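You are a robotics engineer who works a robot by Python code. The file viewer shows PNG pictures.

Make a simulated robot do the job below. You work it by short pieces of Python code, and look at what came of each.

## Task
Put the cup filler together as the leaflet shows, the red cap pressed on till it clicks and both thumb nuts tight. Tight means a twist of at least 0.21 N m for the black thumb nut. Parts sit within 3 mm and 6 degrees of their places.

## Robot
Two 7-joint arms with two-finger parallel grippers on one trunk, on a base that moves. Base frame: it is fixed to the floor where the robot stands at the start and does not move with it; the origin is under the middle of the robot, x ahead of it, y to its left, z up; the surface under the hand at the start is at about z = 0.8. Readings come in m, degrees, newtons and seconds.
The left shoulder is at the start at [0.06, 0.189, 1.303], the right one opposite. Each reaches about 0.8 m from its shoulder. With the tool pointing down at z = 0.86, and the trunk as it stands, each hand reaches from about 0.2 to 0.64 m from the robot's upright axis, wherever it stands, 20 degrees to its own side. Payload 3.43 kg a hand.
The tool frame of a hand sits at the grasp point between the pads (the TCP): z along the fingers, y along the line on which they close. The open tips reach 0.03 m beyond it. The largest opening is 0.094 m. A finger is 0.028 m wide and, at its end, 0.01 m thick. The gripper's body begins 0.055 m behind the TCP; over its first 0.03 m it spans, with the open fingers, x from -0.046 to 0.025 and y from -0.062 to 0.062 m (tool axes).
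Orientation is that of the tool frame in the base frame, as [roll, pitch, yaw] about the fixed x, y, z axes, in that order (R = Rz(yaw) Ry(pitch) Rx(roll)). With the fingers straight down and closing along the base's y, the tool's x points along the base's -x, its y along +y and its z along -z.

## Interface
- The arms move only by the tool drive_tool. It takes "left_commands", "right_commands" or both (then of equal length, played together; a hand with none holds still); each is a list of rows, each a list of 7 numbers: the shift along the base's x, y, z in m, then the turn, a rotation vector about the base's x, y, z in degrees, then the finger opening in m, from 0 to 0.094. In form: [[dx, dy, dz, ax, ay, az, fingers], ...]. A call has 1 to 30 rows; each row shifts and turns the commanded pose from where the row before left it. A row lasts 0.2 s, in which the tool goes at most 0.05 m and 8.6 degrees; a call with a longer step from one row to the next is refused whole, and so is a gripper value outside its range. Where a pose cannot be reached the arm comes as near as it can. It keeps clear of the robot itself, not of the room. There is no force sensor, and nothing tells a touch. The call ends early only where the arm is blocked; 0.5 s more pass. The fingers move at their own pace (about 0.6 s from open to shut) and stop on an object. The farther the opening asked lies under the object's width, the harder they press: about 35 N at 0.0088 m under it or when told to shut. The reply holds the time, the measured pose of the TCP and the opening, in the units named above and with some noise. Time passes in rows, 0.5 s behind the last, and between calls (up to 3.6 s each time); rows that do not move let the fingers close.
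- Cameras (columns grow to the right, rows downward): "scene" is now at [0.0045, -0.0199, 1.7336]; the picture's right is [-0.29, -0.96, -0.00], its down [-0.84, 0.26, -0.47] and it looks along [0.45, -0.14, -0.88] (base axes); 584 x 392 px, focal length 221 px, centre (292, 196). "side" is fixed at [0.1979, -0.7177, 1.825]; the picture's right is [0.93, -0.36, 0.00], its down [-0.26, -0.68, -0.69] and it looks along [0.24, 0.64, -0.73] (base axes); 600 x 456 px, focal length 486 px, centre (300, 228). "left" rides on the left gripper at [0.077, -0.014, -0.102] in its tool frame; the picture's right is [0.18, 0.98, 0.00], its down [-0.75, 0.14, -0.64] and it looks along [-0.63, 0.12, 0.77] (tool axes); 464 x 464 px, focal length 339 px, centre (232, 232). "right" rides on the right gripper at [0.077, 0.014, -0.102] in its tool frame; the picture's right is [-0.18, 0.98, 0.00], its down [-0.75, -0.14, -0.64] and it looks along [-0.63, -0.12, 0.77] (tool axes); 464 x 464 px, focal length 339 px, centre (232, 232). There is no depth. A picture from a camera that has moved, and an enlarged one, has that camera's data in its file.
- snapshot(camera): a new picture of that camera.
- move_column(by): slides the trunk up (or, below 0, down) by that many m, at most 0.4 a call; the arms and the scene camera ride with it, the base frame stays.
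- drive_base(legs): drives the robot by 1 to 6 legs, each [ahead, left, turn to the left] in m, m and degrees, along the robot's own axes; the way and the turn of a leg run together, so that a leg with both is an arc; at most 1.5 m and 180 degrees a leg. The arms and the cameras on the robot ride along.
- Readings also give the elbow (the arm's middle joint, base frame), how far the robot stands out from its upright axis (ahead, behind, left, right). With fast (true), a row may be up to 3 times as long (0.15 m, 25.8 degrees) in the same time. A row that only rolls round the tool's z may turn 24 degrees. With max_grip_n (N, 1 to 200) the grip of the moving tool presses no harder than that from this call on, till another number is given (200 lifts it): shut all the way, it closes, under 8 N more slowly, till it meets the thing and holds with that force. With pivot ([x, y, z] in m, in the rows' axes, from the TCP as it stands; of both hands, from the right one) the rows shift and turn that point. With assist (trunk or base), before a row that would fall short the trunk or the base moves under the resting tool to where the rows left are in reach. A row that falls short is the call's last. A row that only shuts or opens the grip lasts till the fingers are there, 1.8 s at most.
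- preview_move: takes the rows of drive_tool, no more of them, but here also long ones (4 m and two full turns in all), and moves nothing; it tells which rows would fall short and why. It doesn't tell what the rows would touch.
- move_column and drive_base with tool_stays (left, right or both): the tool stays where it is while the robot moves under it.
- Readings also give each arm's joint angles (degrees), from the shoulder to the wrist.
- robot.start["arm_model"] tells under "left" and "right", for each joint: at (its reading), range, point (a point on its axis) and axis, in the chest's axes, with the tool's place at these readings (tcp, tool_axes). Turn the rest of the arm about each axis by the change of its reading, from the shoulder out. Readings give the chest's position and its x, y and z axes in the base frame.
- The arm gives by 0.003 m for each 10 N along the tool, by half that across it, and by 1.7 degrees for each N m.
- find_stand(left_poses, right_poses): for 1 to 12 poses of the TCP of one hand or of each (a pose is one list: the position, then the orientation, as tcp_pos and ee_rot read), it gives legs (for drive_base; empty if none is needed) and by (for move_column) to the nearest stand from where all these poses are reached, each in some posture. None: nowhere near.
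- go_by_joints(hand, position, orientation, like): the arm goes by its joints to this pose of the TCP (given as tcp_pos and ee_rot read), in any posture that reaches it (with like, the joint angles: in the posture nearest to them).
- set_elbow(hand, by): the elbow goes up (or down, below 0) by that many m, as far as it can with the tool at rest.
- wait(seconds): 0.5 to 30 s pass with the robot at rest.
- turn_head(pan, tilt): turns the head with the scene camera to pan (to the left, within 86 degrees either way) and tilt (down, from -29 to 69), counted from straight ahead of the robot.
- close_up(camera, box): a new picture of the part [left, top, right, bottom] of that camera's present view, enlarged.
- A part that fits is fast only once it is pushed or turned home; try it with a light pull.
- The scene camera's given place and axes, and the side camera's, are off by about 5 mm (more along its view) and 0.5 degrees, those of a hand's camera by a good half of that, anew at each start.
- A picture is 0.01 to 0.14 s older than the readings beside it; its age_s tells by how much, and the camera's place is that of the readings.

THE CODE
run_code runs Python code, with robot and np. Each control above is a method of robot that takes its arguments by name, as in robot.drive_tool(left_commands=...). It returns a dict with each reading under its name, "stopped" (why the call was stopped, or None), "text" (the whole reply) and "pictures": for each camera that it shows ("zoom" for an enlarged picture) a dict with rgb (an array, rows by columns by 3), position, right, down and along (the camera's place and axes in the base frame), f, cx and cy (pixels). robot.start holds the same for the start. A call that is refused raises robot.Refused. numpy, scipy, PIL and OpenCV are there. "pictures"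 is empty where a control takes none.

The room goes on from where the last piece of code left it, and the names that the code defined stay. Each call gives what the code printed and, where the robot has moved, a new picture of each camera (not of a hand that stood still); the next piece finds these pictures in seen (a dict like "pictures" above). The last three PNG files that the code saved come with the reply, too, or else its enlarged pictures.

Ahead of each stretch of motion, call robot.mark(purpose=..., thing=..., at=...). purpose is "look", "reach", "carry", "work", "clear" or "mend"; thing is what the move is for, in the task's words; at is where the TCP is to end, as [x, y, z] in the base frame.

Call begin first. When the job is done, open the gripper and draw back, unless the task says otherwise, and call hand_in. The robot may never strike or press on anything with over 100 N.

Request:
begin()

```text
The code runs in /workdir/runs/start0.
clock: 0.0
left_tcp_pos: [0.343, 0.0685, 1.2614]
left_ee_rot: [-179.9, 0.1, 180.0]
left_opening: 0.0941
left_joint angles: [-22.9, 6.1, 2.8, 120.6, 0.0, 50.5, 22.9]
left_elbow: [0.1305, 0.1575, 1.6117]
right_tcp_pos: [0.3411, -0.2354, 1.2484]
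right_ee_rot: [179.8, -0.1, 180.0]
right_opening: 0.0941
right_joint angles: [9.3, -2.8, 14.9, 120.1, 0.0, 47.8, -9.3]
right_elbow: [0.1241, -0.1961, 1.6123]
trunk travel left (down, up): [-0.875, 0.115]
robot x, y, heading: [0.0002, -0.0013, 0.2]
stands out: [0.395, 0.23, 0.274, 0.297]
chest position: [0.002, -0.0006, 1.303]
chest axes: [[1.0, 0.0, -0.0008], [0.0, 1.0, 0.0004], [0.0008, -0.0004, 1.0]]
head pan, tilt: [-16.9, 62.0]
at 0 s; pictures: scene, right, left, side
```

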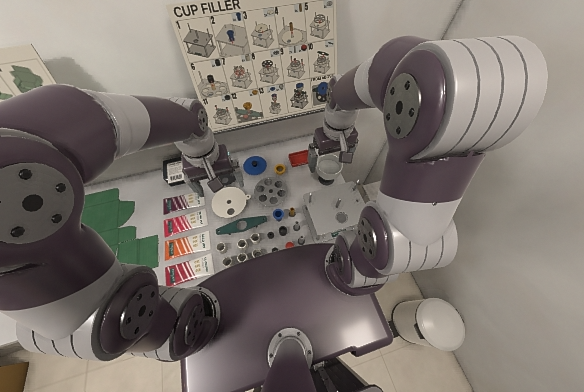

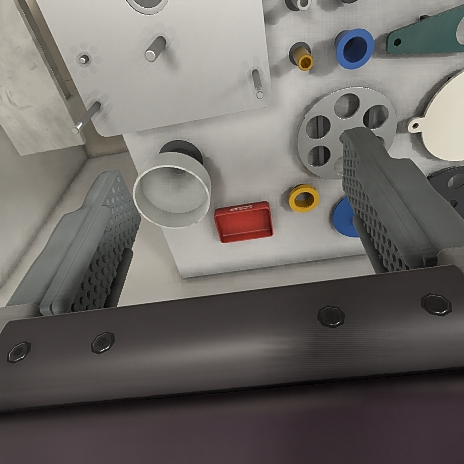

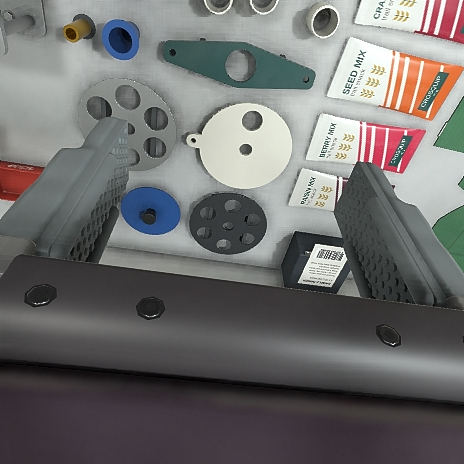

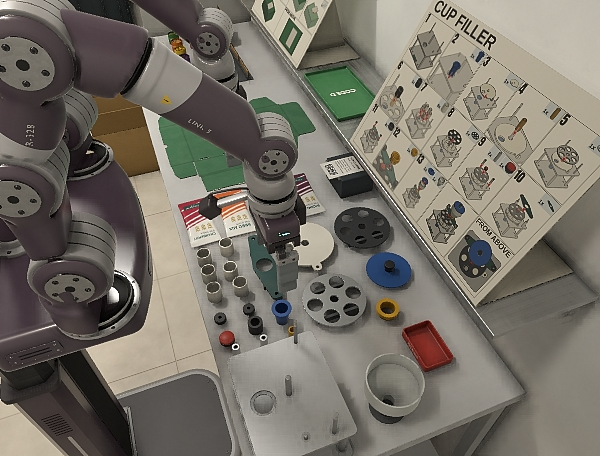

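```python
from PIL import Image
import os, pprint
print(os.getcwd())
print(robot.start.keys())
for k,v in robot.start['pictures'].items():
    print(k,{a:b for a,b in v.items() if a!='rgb'})
pprint.pprint(robot.start['arm_model'])
r=robot.close_up(camera='scene',box=[160,0,350,135])
print(r['text'])
```

```text
/workdir/runs/start0
dict_keys(['stopped', 'text', 'clock', 'left_tcp_pos', 'left_ee_rot', 'left_opening', 'left_joint angles', 'left_elbow', 'right_tcp_pos', 'right_ee_rot', 'right_opening', 'right_joint angles', 'right_elbow', 'trunk travel left (down, up)', 'robot x, y, heading', 'stands out', 'chest position', 'chest axes', 'head pan, tilt', 'pictures', 'arm_model'])
scene {'position': array([ 0.0045, -0.0199,  1.7336]), 'right': array([-2.906e-01, -9.569e-01, -1.000e-04]), 'down': array([-0.845 ,  0.2567, -0.4691]), 'along': array([ 0.4489, -0.1362, -0.8832]), 'f': 221.4, 'cx': 292.0, 'cy': 196.0, 'age_s': 0.045}
right {'position': array([ 0.2627, -0.2204,  1.3483]), 'right': array([0.1818, 0.9833, 0.0013]), 'down': array([ 0.7538, -0.1402,  0.6419]), 'along': array([ 0.6314, -0.1158, -0.7668]), 'f': 338.8, 'cx': 232.0, 'cy': 232.0, 'age_s': 0.036}
left {'position': array([0.267 , 0.0552, 1.3627]), 'right': array([-1.842e-01,  9.829e-01,  8.000e-04]), 'down': array([0.7539, 0.1409, 0.6417]), 'along': array([ 0.6306,  0.1188, -0.7669]), 'f': 338.8, 'cx': 232.0, 'cy': 232.0, 'age_s': 0.018}
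side {'position': array([ 0.1979, -0.7177,  1.825 ]), 'right': array([ 0.9348, -0.3553,  0.    ]), 'down': array([-0.2579, -0.6785, -0.6878]), 'along': array([ 0.2444,  0.643 , -0.7259]), 'f': 485.5, 'cx': 300.0, 'cy': 228.0, 'age_s': 0.035}
{'left': {'at': [-22.92, 6.14, 2.76, 120.59, -0.01, 50.5, 22.92],
          'axis': [[-0.0008, 0.0004, 1.0],
                   [0.3895, 0.921, 0.0],
                   [0.3895, 0.921, 0.0],
                   [0.3895, 0.921, 0.0],
                   [-0.7113, 0.3008, 0.6353],
                   [0.3896, 0.921, 0.0],
                   [-0.0009, 0.0003, 1.0]],
          'point': [[0.059, 0.1893, -0.0996],
                    [0.059, 0.1893, 0.0004],
                    [0.0745, 0.1828, 0.1582],
                    [0.1285, 0.1599, 0.3098],
                    [0.2104, 0.1253, 0.2816],
                    [0.3412, 0.07, 0.1647],
                    [0.3413, 0.07, 0.0947]],
          'range': [[-129.0, 129.0],
                    [-18.0, 155.0],
                    [-26.0, 95.0],
                    [2.0, 147.0],
                    [-164.0, 164.0],
                    [-115.0, 55.0],
                    [-172.0, 172.0]],
          'slides': [False, False, False, False, False, False, False],
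          'tcp': [0.3414, 0.0699, -0.0403],
          'tool_axes': [[-1.0, 0.0001, -0.0009],
                        [0.0001, 1.0, -0.0003],
                        [0.0009, -0.0003, -1.0]]},
 'right': {'at': [9.29, -2.77, 14.85, 120.07, 0.05, 47.83, -9.35],
           'axis': [[0.0008, -0.0004, -1.0],
                    [0.1614, 0.9869, -0.0003],
                    [0.1614, 0.9869, -0.0003],
                    [0.1614, 0.9869, -0.0003],
                    [0.7321, -0.1199, -0.6706],
                    [0.162, 0.9868, 0.0004],
                    [0.001, 0.0002, -1.0]],
           'point': [[0.059, -0.1884, -0.0995],
                     [0.059, -0.1883, 0.0005],
                     [0.0513, -0.187, 0.1591],
                     [0.1174, -0.1978, 0.3071],
                     [0.2037, -0.2119, 0.2748],
                     [0.3384, -0.234, 0.1515],
                     [0.3385, -0.234, 0.0815]],
           'range': [[-129.0, 129.0],
                     [-18.0, 155.0],
                     [-26.0, 95.0],
                     [2.0, 147.0],
                     [-164.0, 164.0],
                     [-115.0, 55.0],
                     [-172.0, 172.0]],
           'slides': [False, False, False, False, False, False, False],
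           'tcp': [0.3386, -0.2339, -0.0535],
           'tool_axes': [[-1.0, -0.0005, -0.001],
                         [-0.0005, 1.0, 0.0002],
                         [0.001, 0.0002, -1.0]]}}
2.90 times; it has an f, cx and cy of its own
at 0 s; pictures: 002_zoom.png
```

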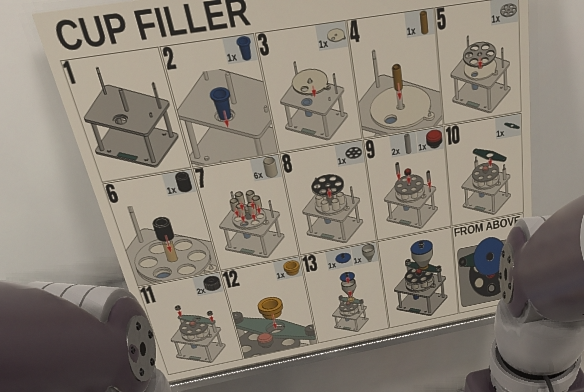

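```python
def zoom(cam,box,name=None,scale=1):
    r=robot.close_up(camera=cam,box=box)
    p=r['pictures']['zoom']
    if name:
        im=Image.fromarray(p['rgb'])
        if scale!=1: im=im.resize((int(im.width*scale),int(im.height*scale)),Image.LANCZOS)
        im.save(name)
    return p
zoom('scene',[178,10,262,66],'a.png',2)
zoom('scene',[248,0,338,60],'b.png',2)
zoom('scene',[190,48,274,104],'c.png',2)
```

```text
at 0 s; pictures: a.png, b.png, c.png
```

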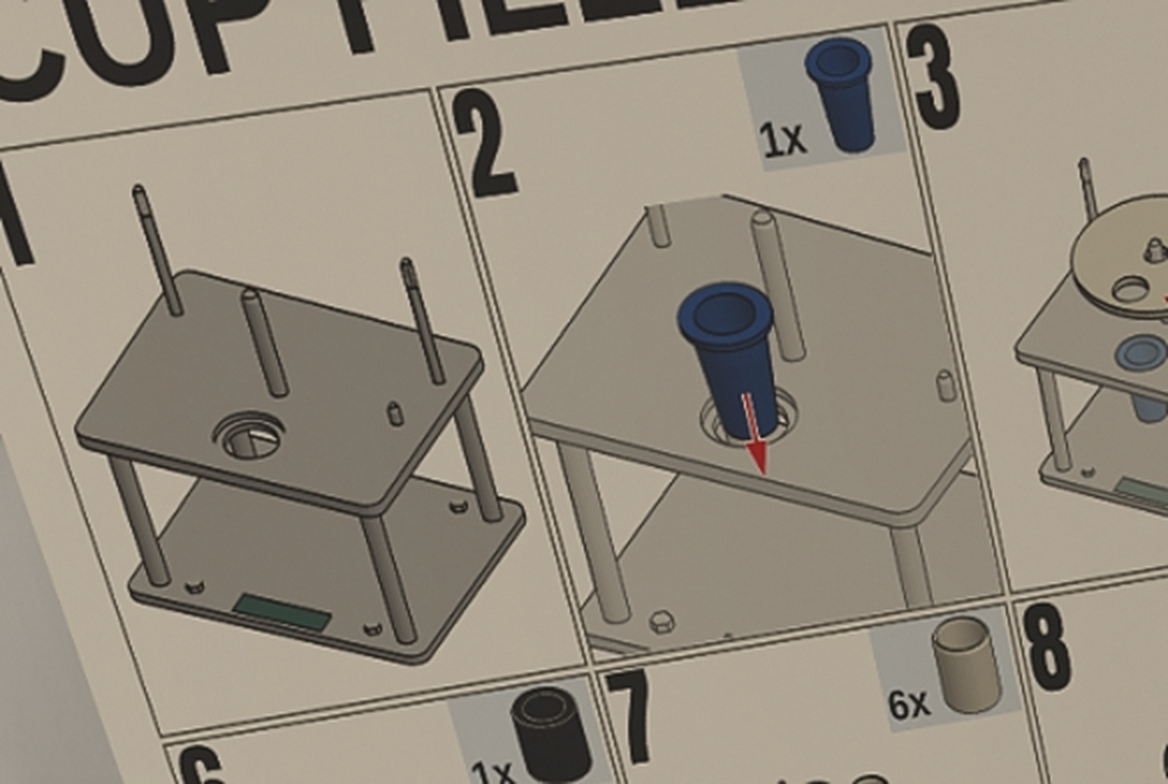

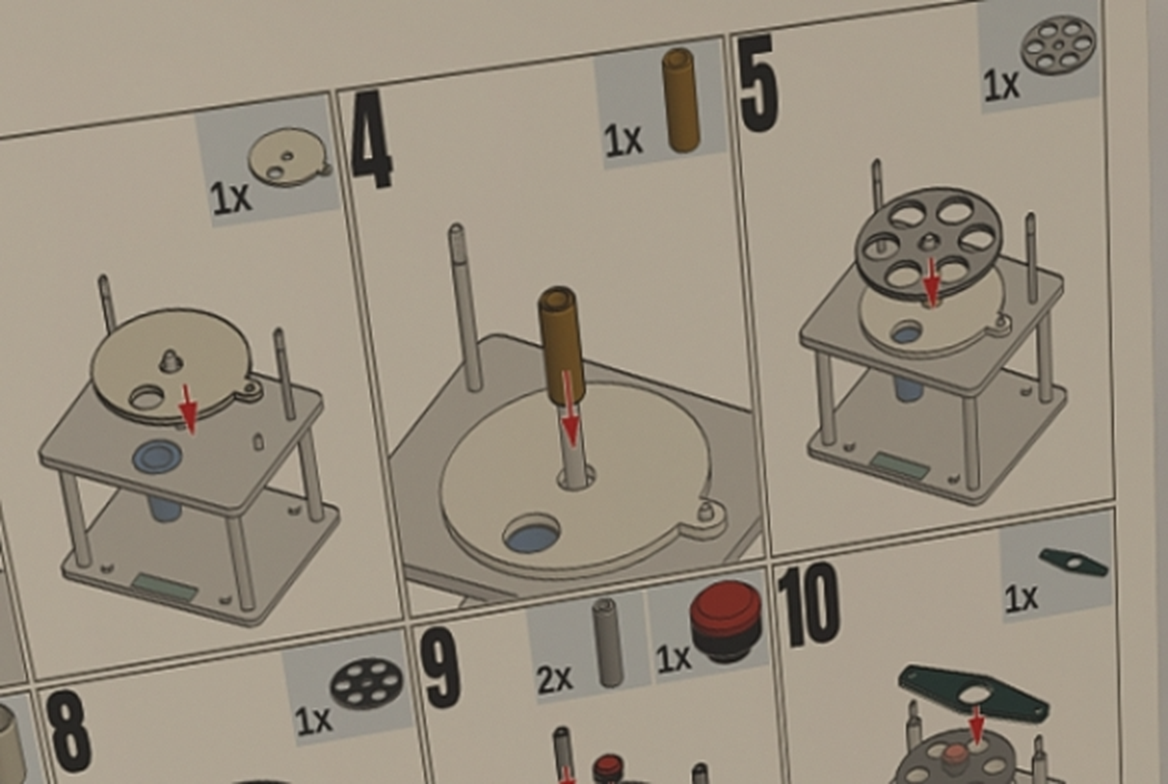

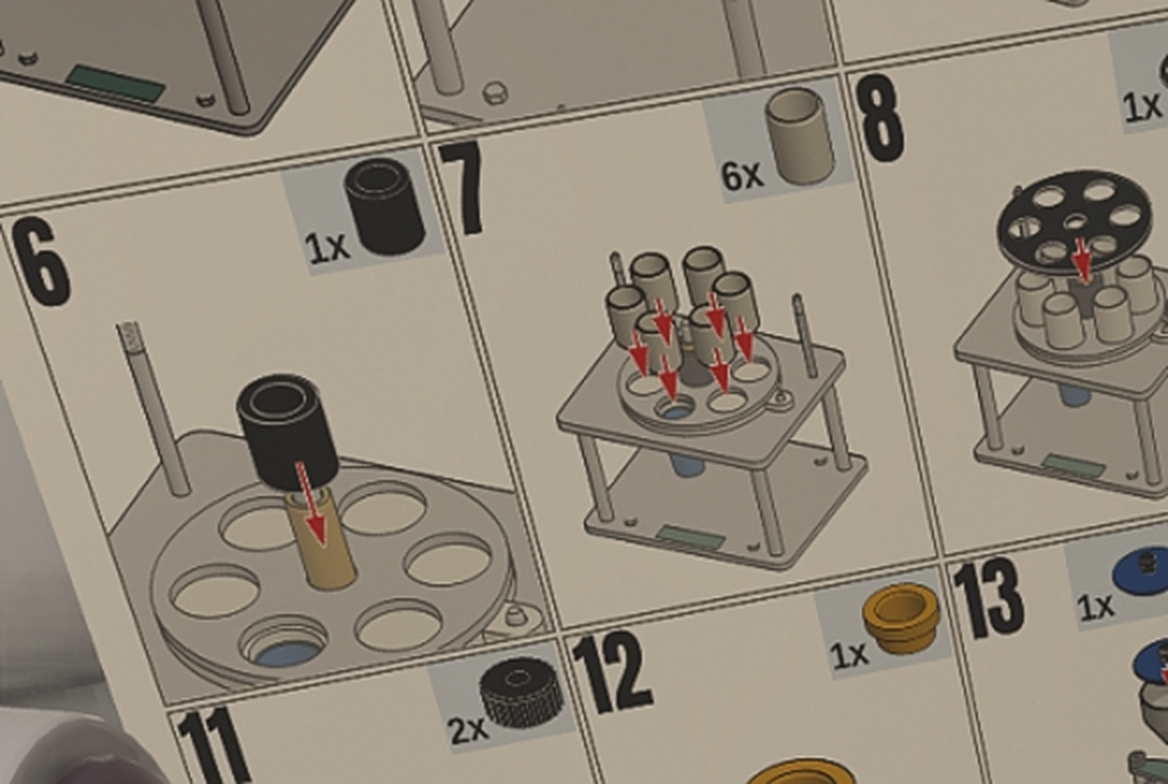

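```python
zoom('scene',[255,35,339,91],'a.png',2)
zoom('scene',[203,80,287,136],'b.png',2)
zoom('scene',[260,70,344,126],'c.png',2)
```

```text
at 0 s; pictures: a.png, b.png, c.png
```

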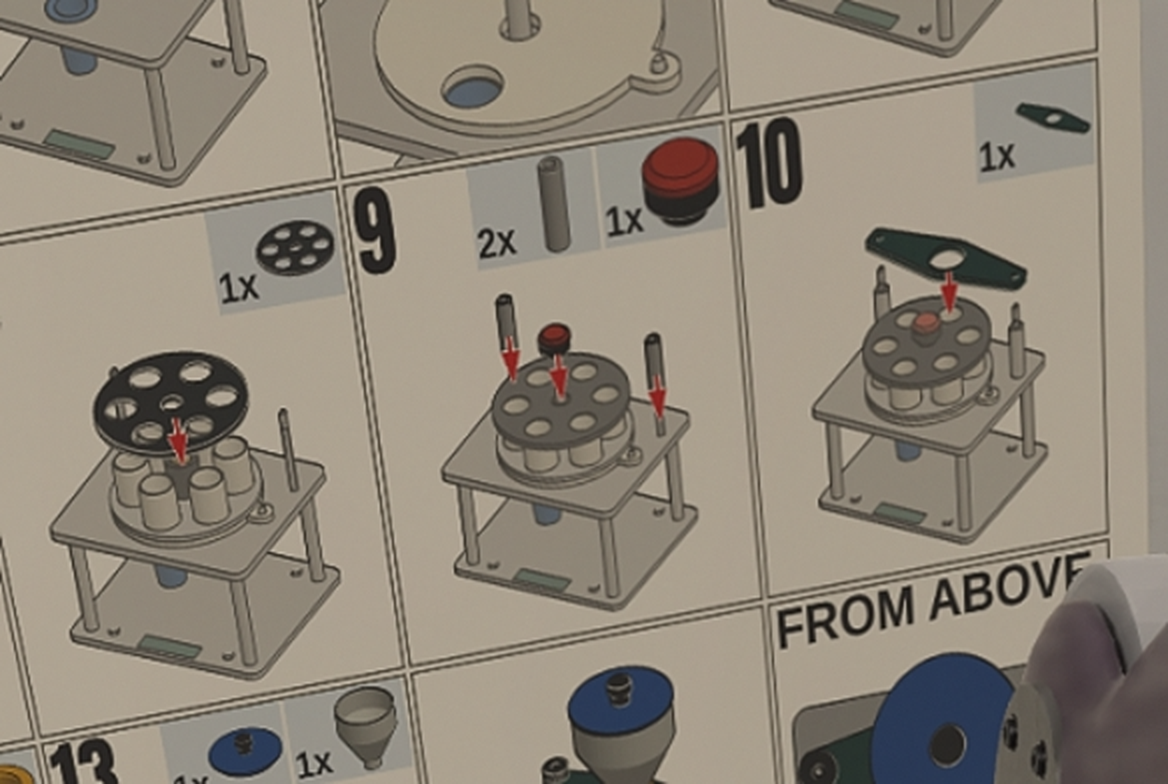

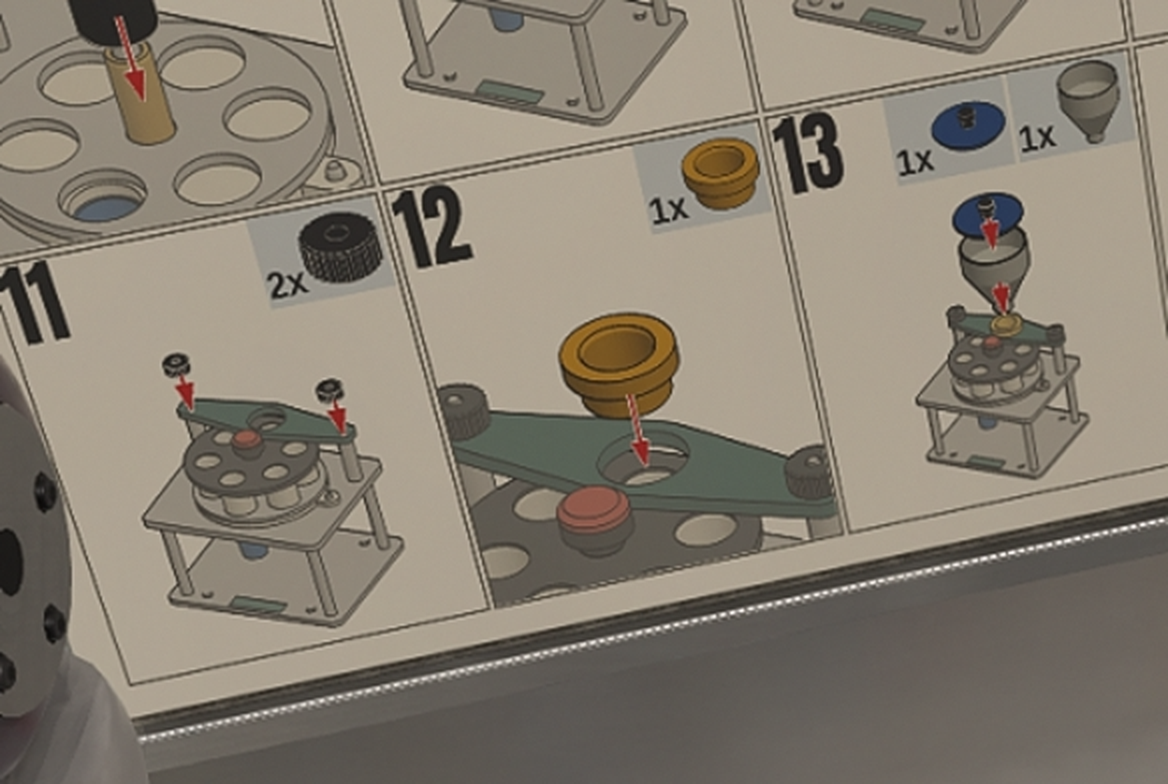

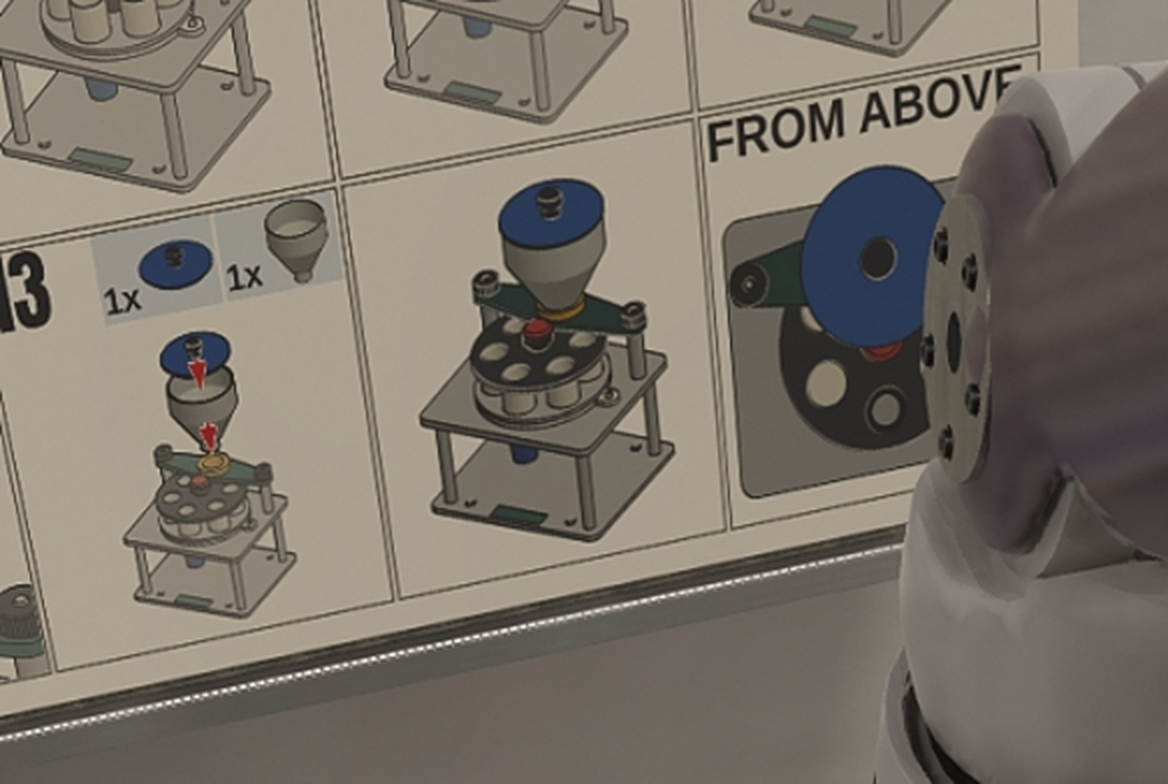

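```python
zoom('side',[400,10,520,110],'a.png',2)
zoom('side',[470,70,600,200],'b.png',2)
zoom('side',[420,190,550,300],'c.png',2)
```

```text
at 0 s; pictures: a.png, b.png, c.png
```

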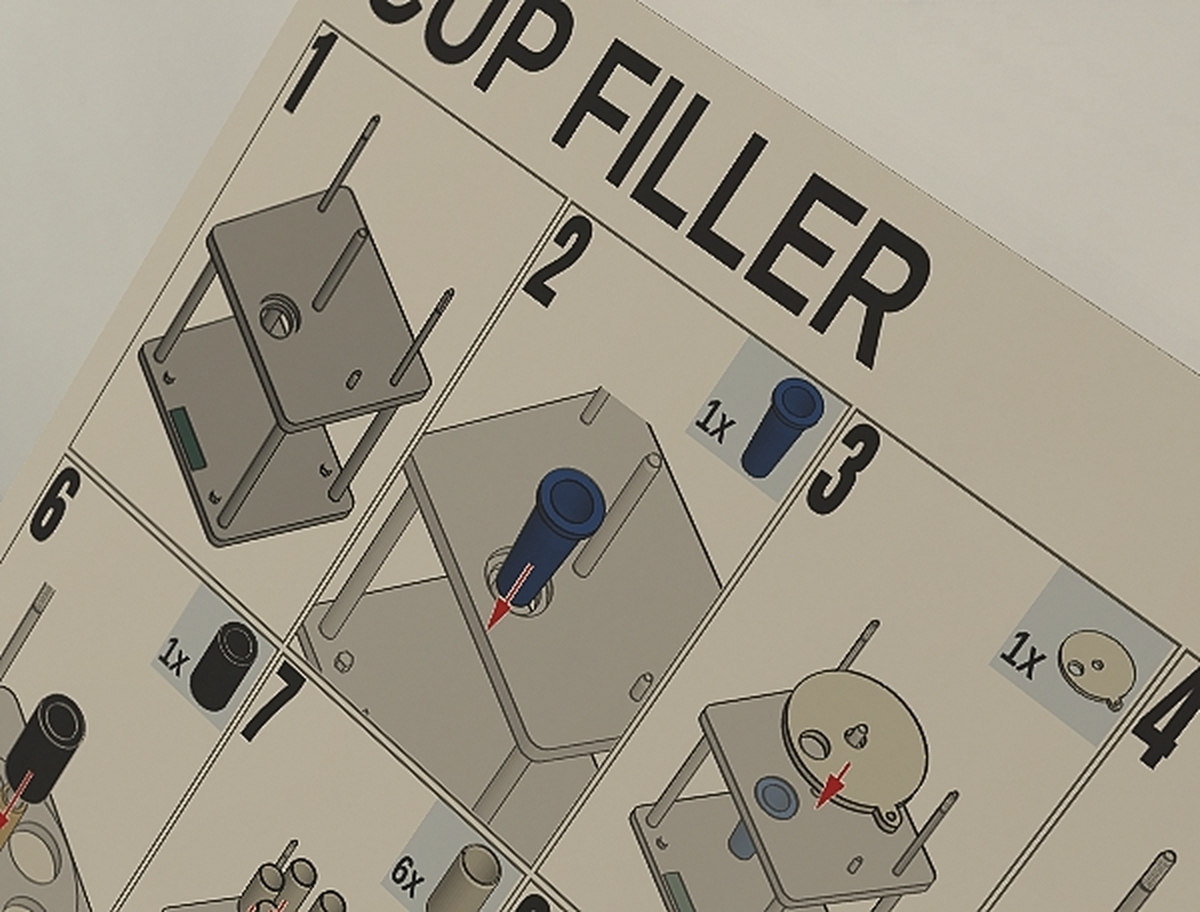

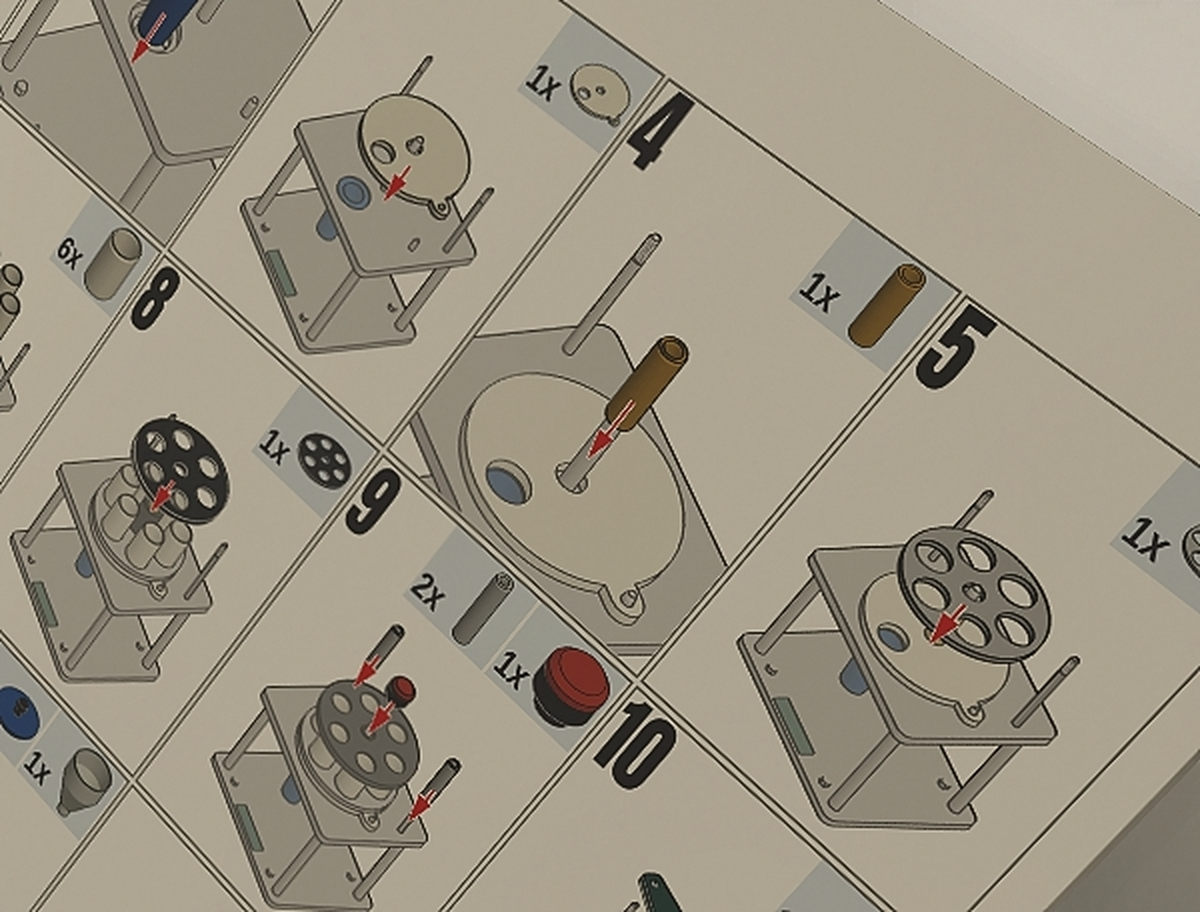

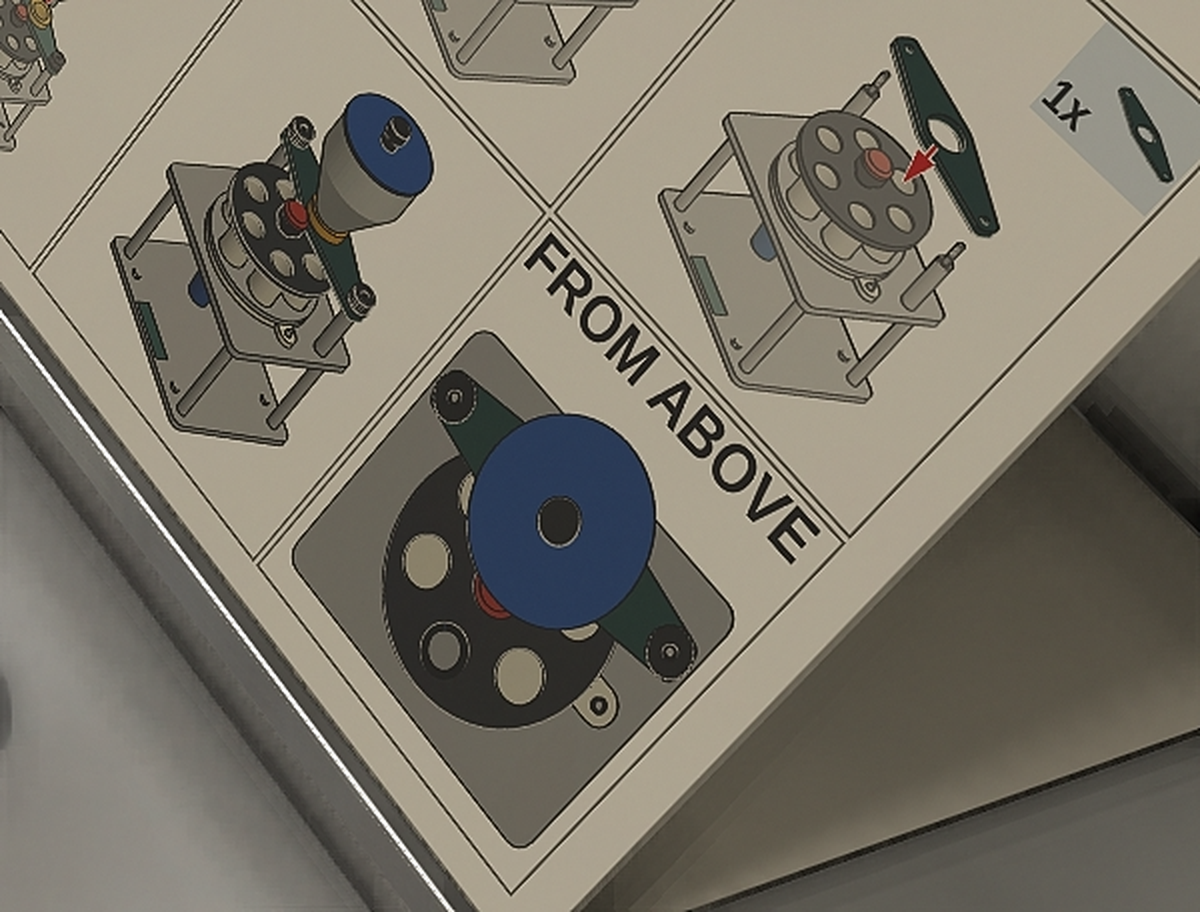

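```python
zoom('side',[190,230,320,360],'a.png',2)
zoom('side',[290,190,460,360],'b.png',2)
zoom('side',[220,310,440,456],'c.png',2)
```

```text
at 0 s; pictures: a.png, b.png, c.png
```

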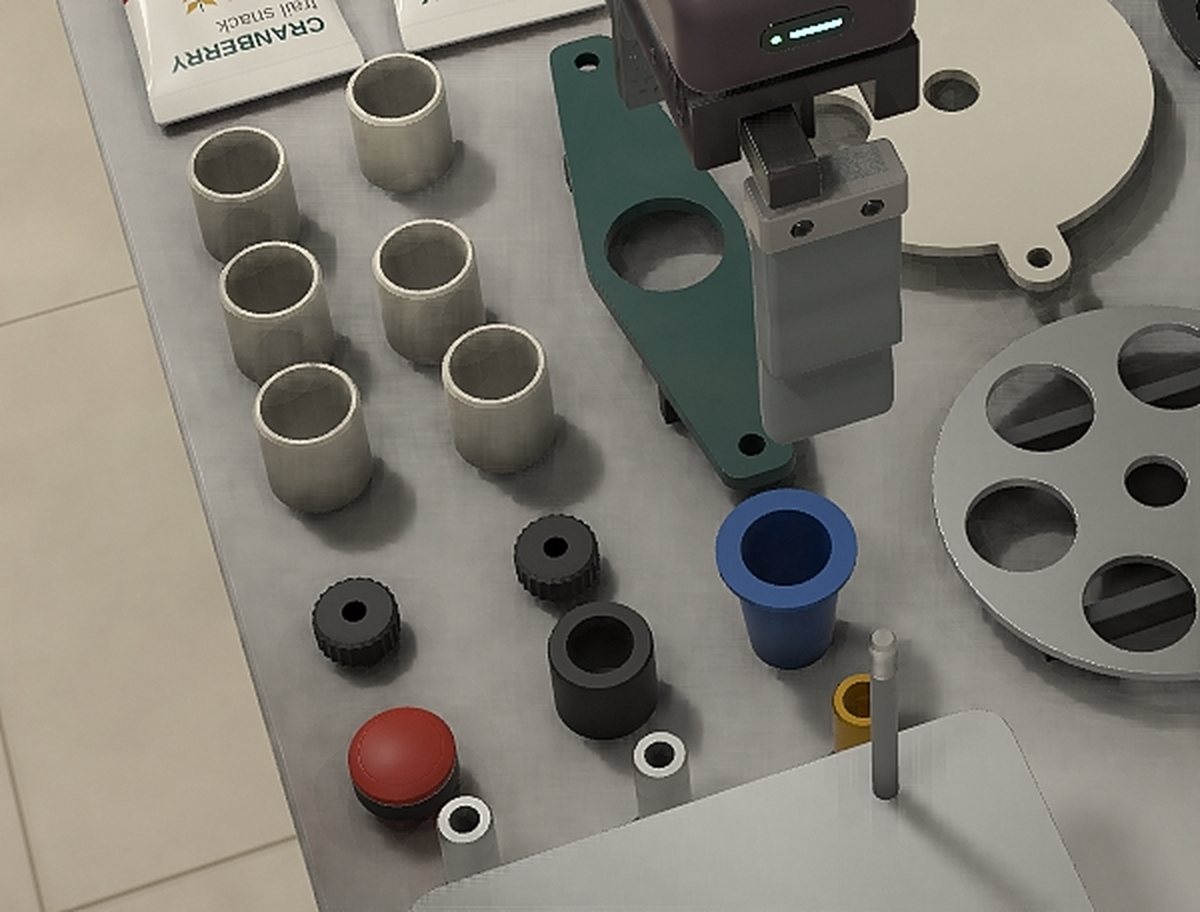

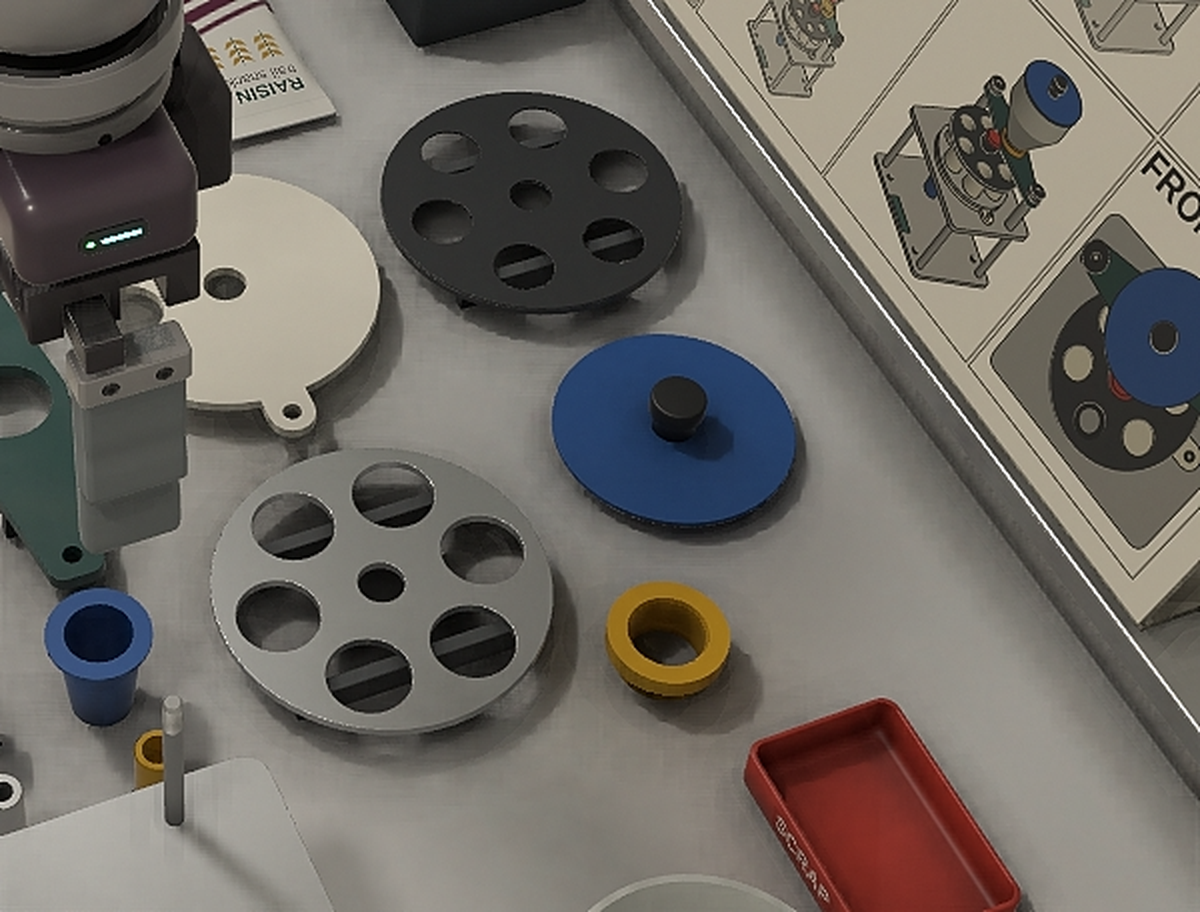

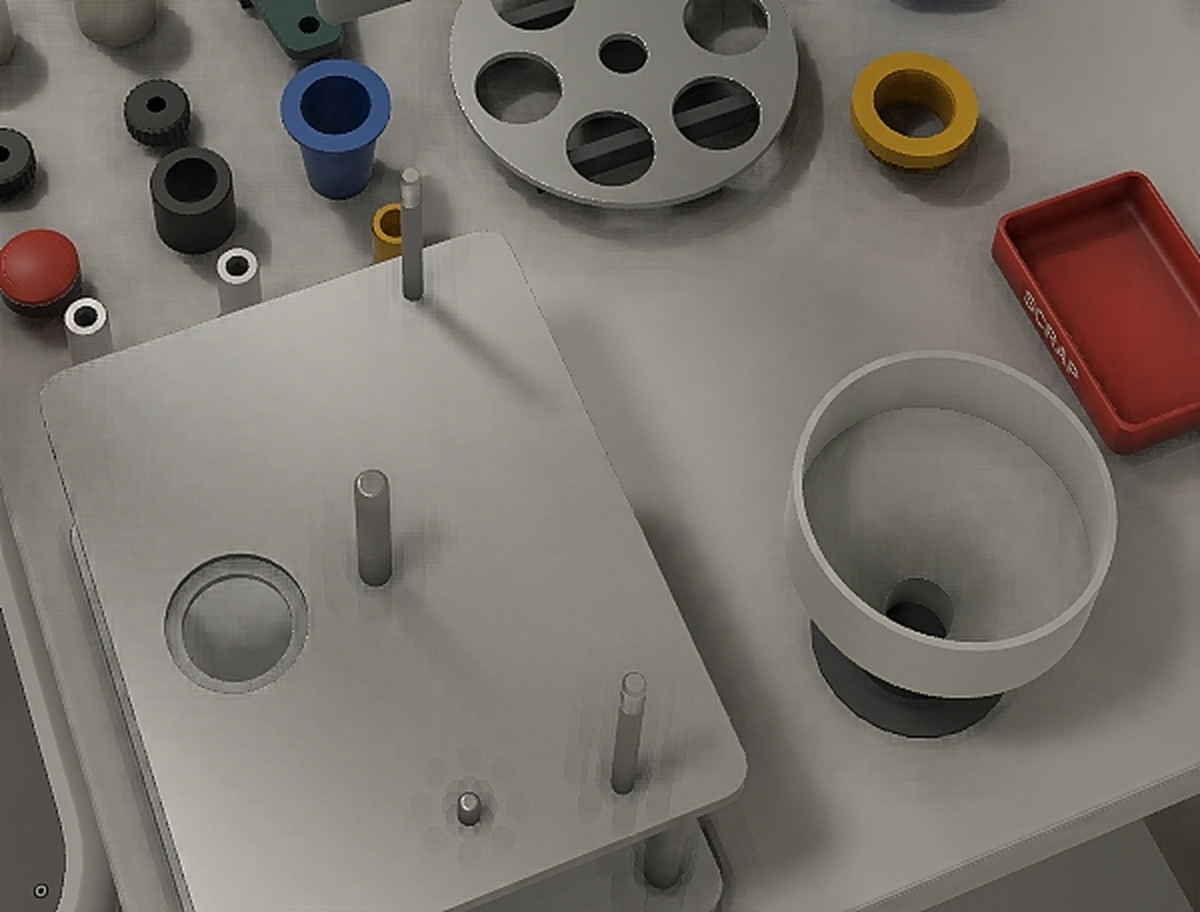

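```python
zoom('scene',[205,195,310,270],'a.png',2)
zoom('scene',[200,140,320,220],'b.png',2)
zoom('scene',[280,145,400,250],'c.png',2)
```

```text
at 0 s; pictures: a.png, b.png, c.png
```

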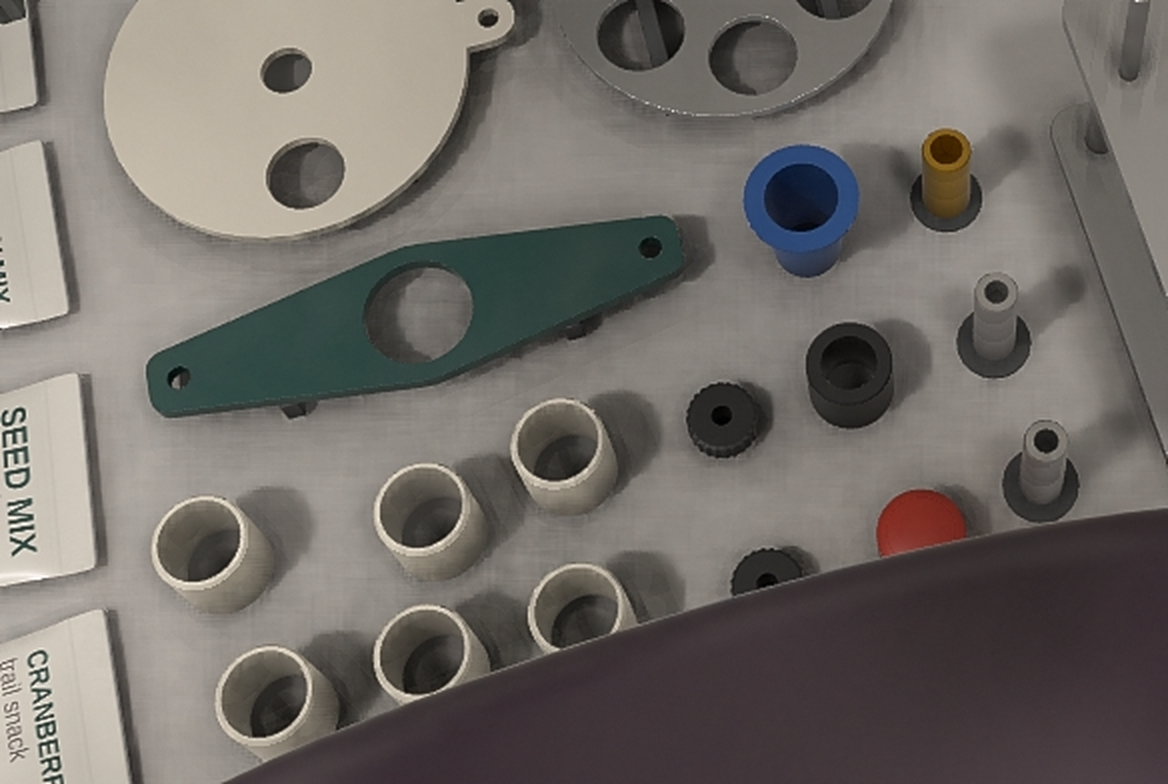

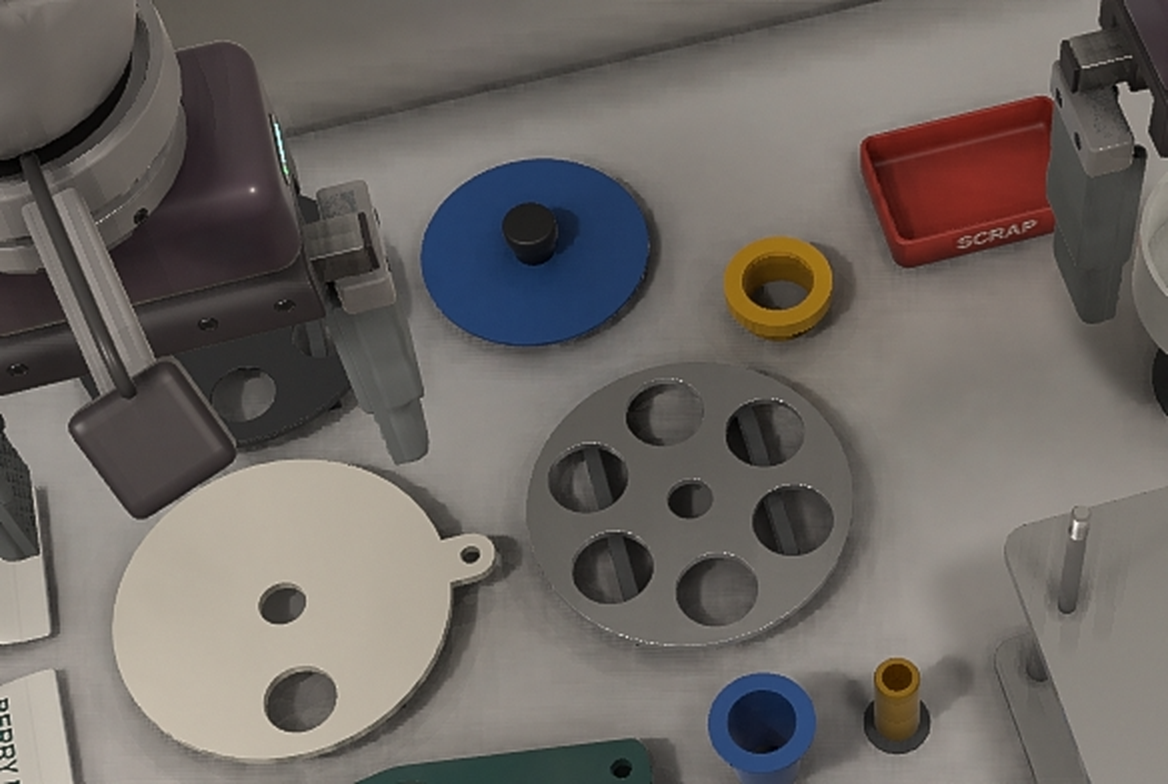

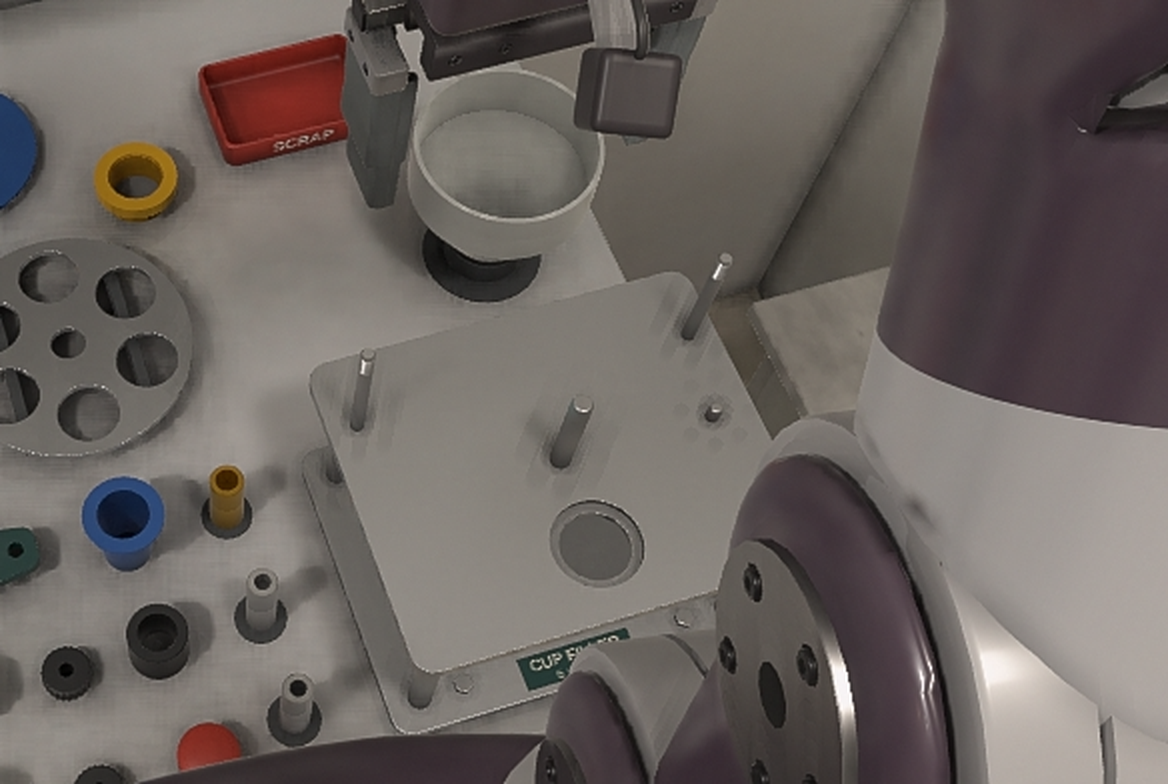

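```python
import cv2, pickle
from scipy.spatial.transform import Rotation as Rot
from scipy.optimize import least_squares
P={}
def Z(cam,box,key,name=None,scale=2):
    r=robot.close_up(camera=cam,box=[float(b) for b in box])
    p=dict(r['pictures']['zoom']); p['cam']=cam; p['box']=box
    P[key]=p
    if name:
        im=Image.fromarray(p['rgb'])
        if scale!=1: im=im.resize((int(im.width*scale),int(im.height*scale)),Image.LANCZOS)
        im.save(name)
    return p
p=Z('right',[50,0,290,240],'r1','a.png')
print({a:b for a,b in p.items() if a!='rgb'},p['rgb'].shape)
Z('right',[260,0,464,204],'r2','b.png')
Z('left',[50,0,330,280],'l1','c.png')
```

```text
{'position': array([ 0.2627, -0.2204,  1.3483]), 'right': array([0.1818, 0.9833, 0.0013]), 'down': array([ 0.7538, -0.1402,  0.6419]), 'along': array([ 0.6314, -0.1158, -0.7668]), 'f': 655.1, 'cx': 351.9, 'cy': 448.5, 'age_s': 0.036, 'cam': 'right', 'box': [50, 0, 290, 240]} (464, 464, 3)
at 0 s; pictures: a.png, b.png, c.png
```

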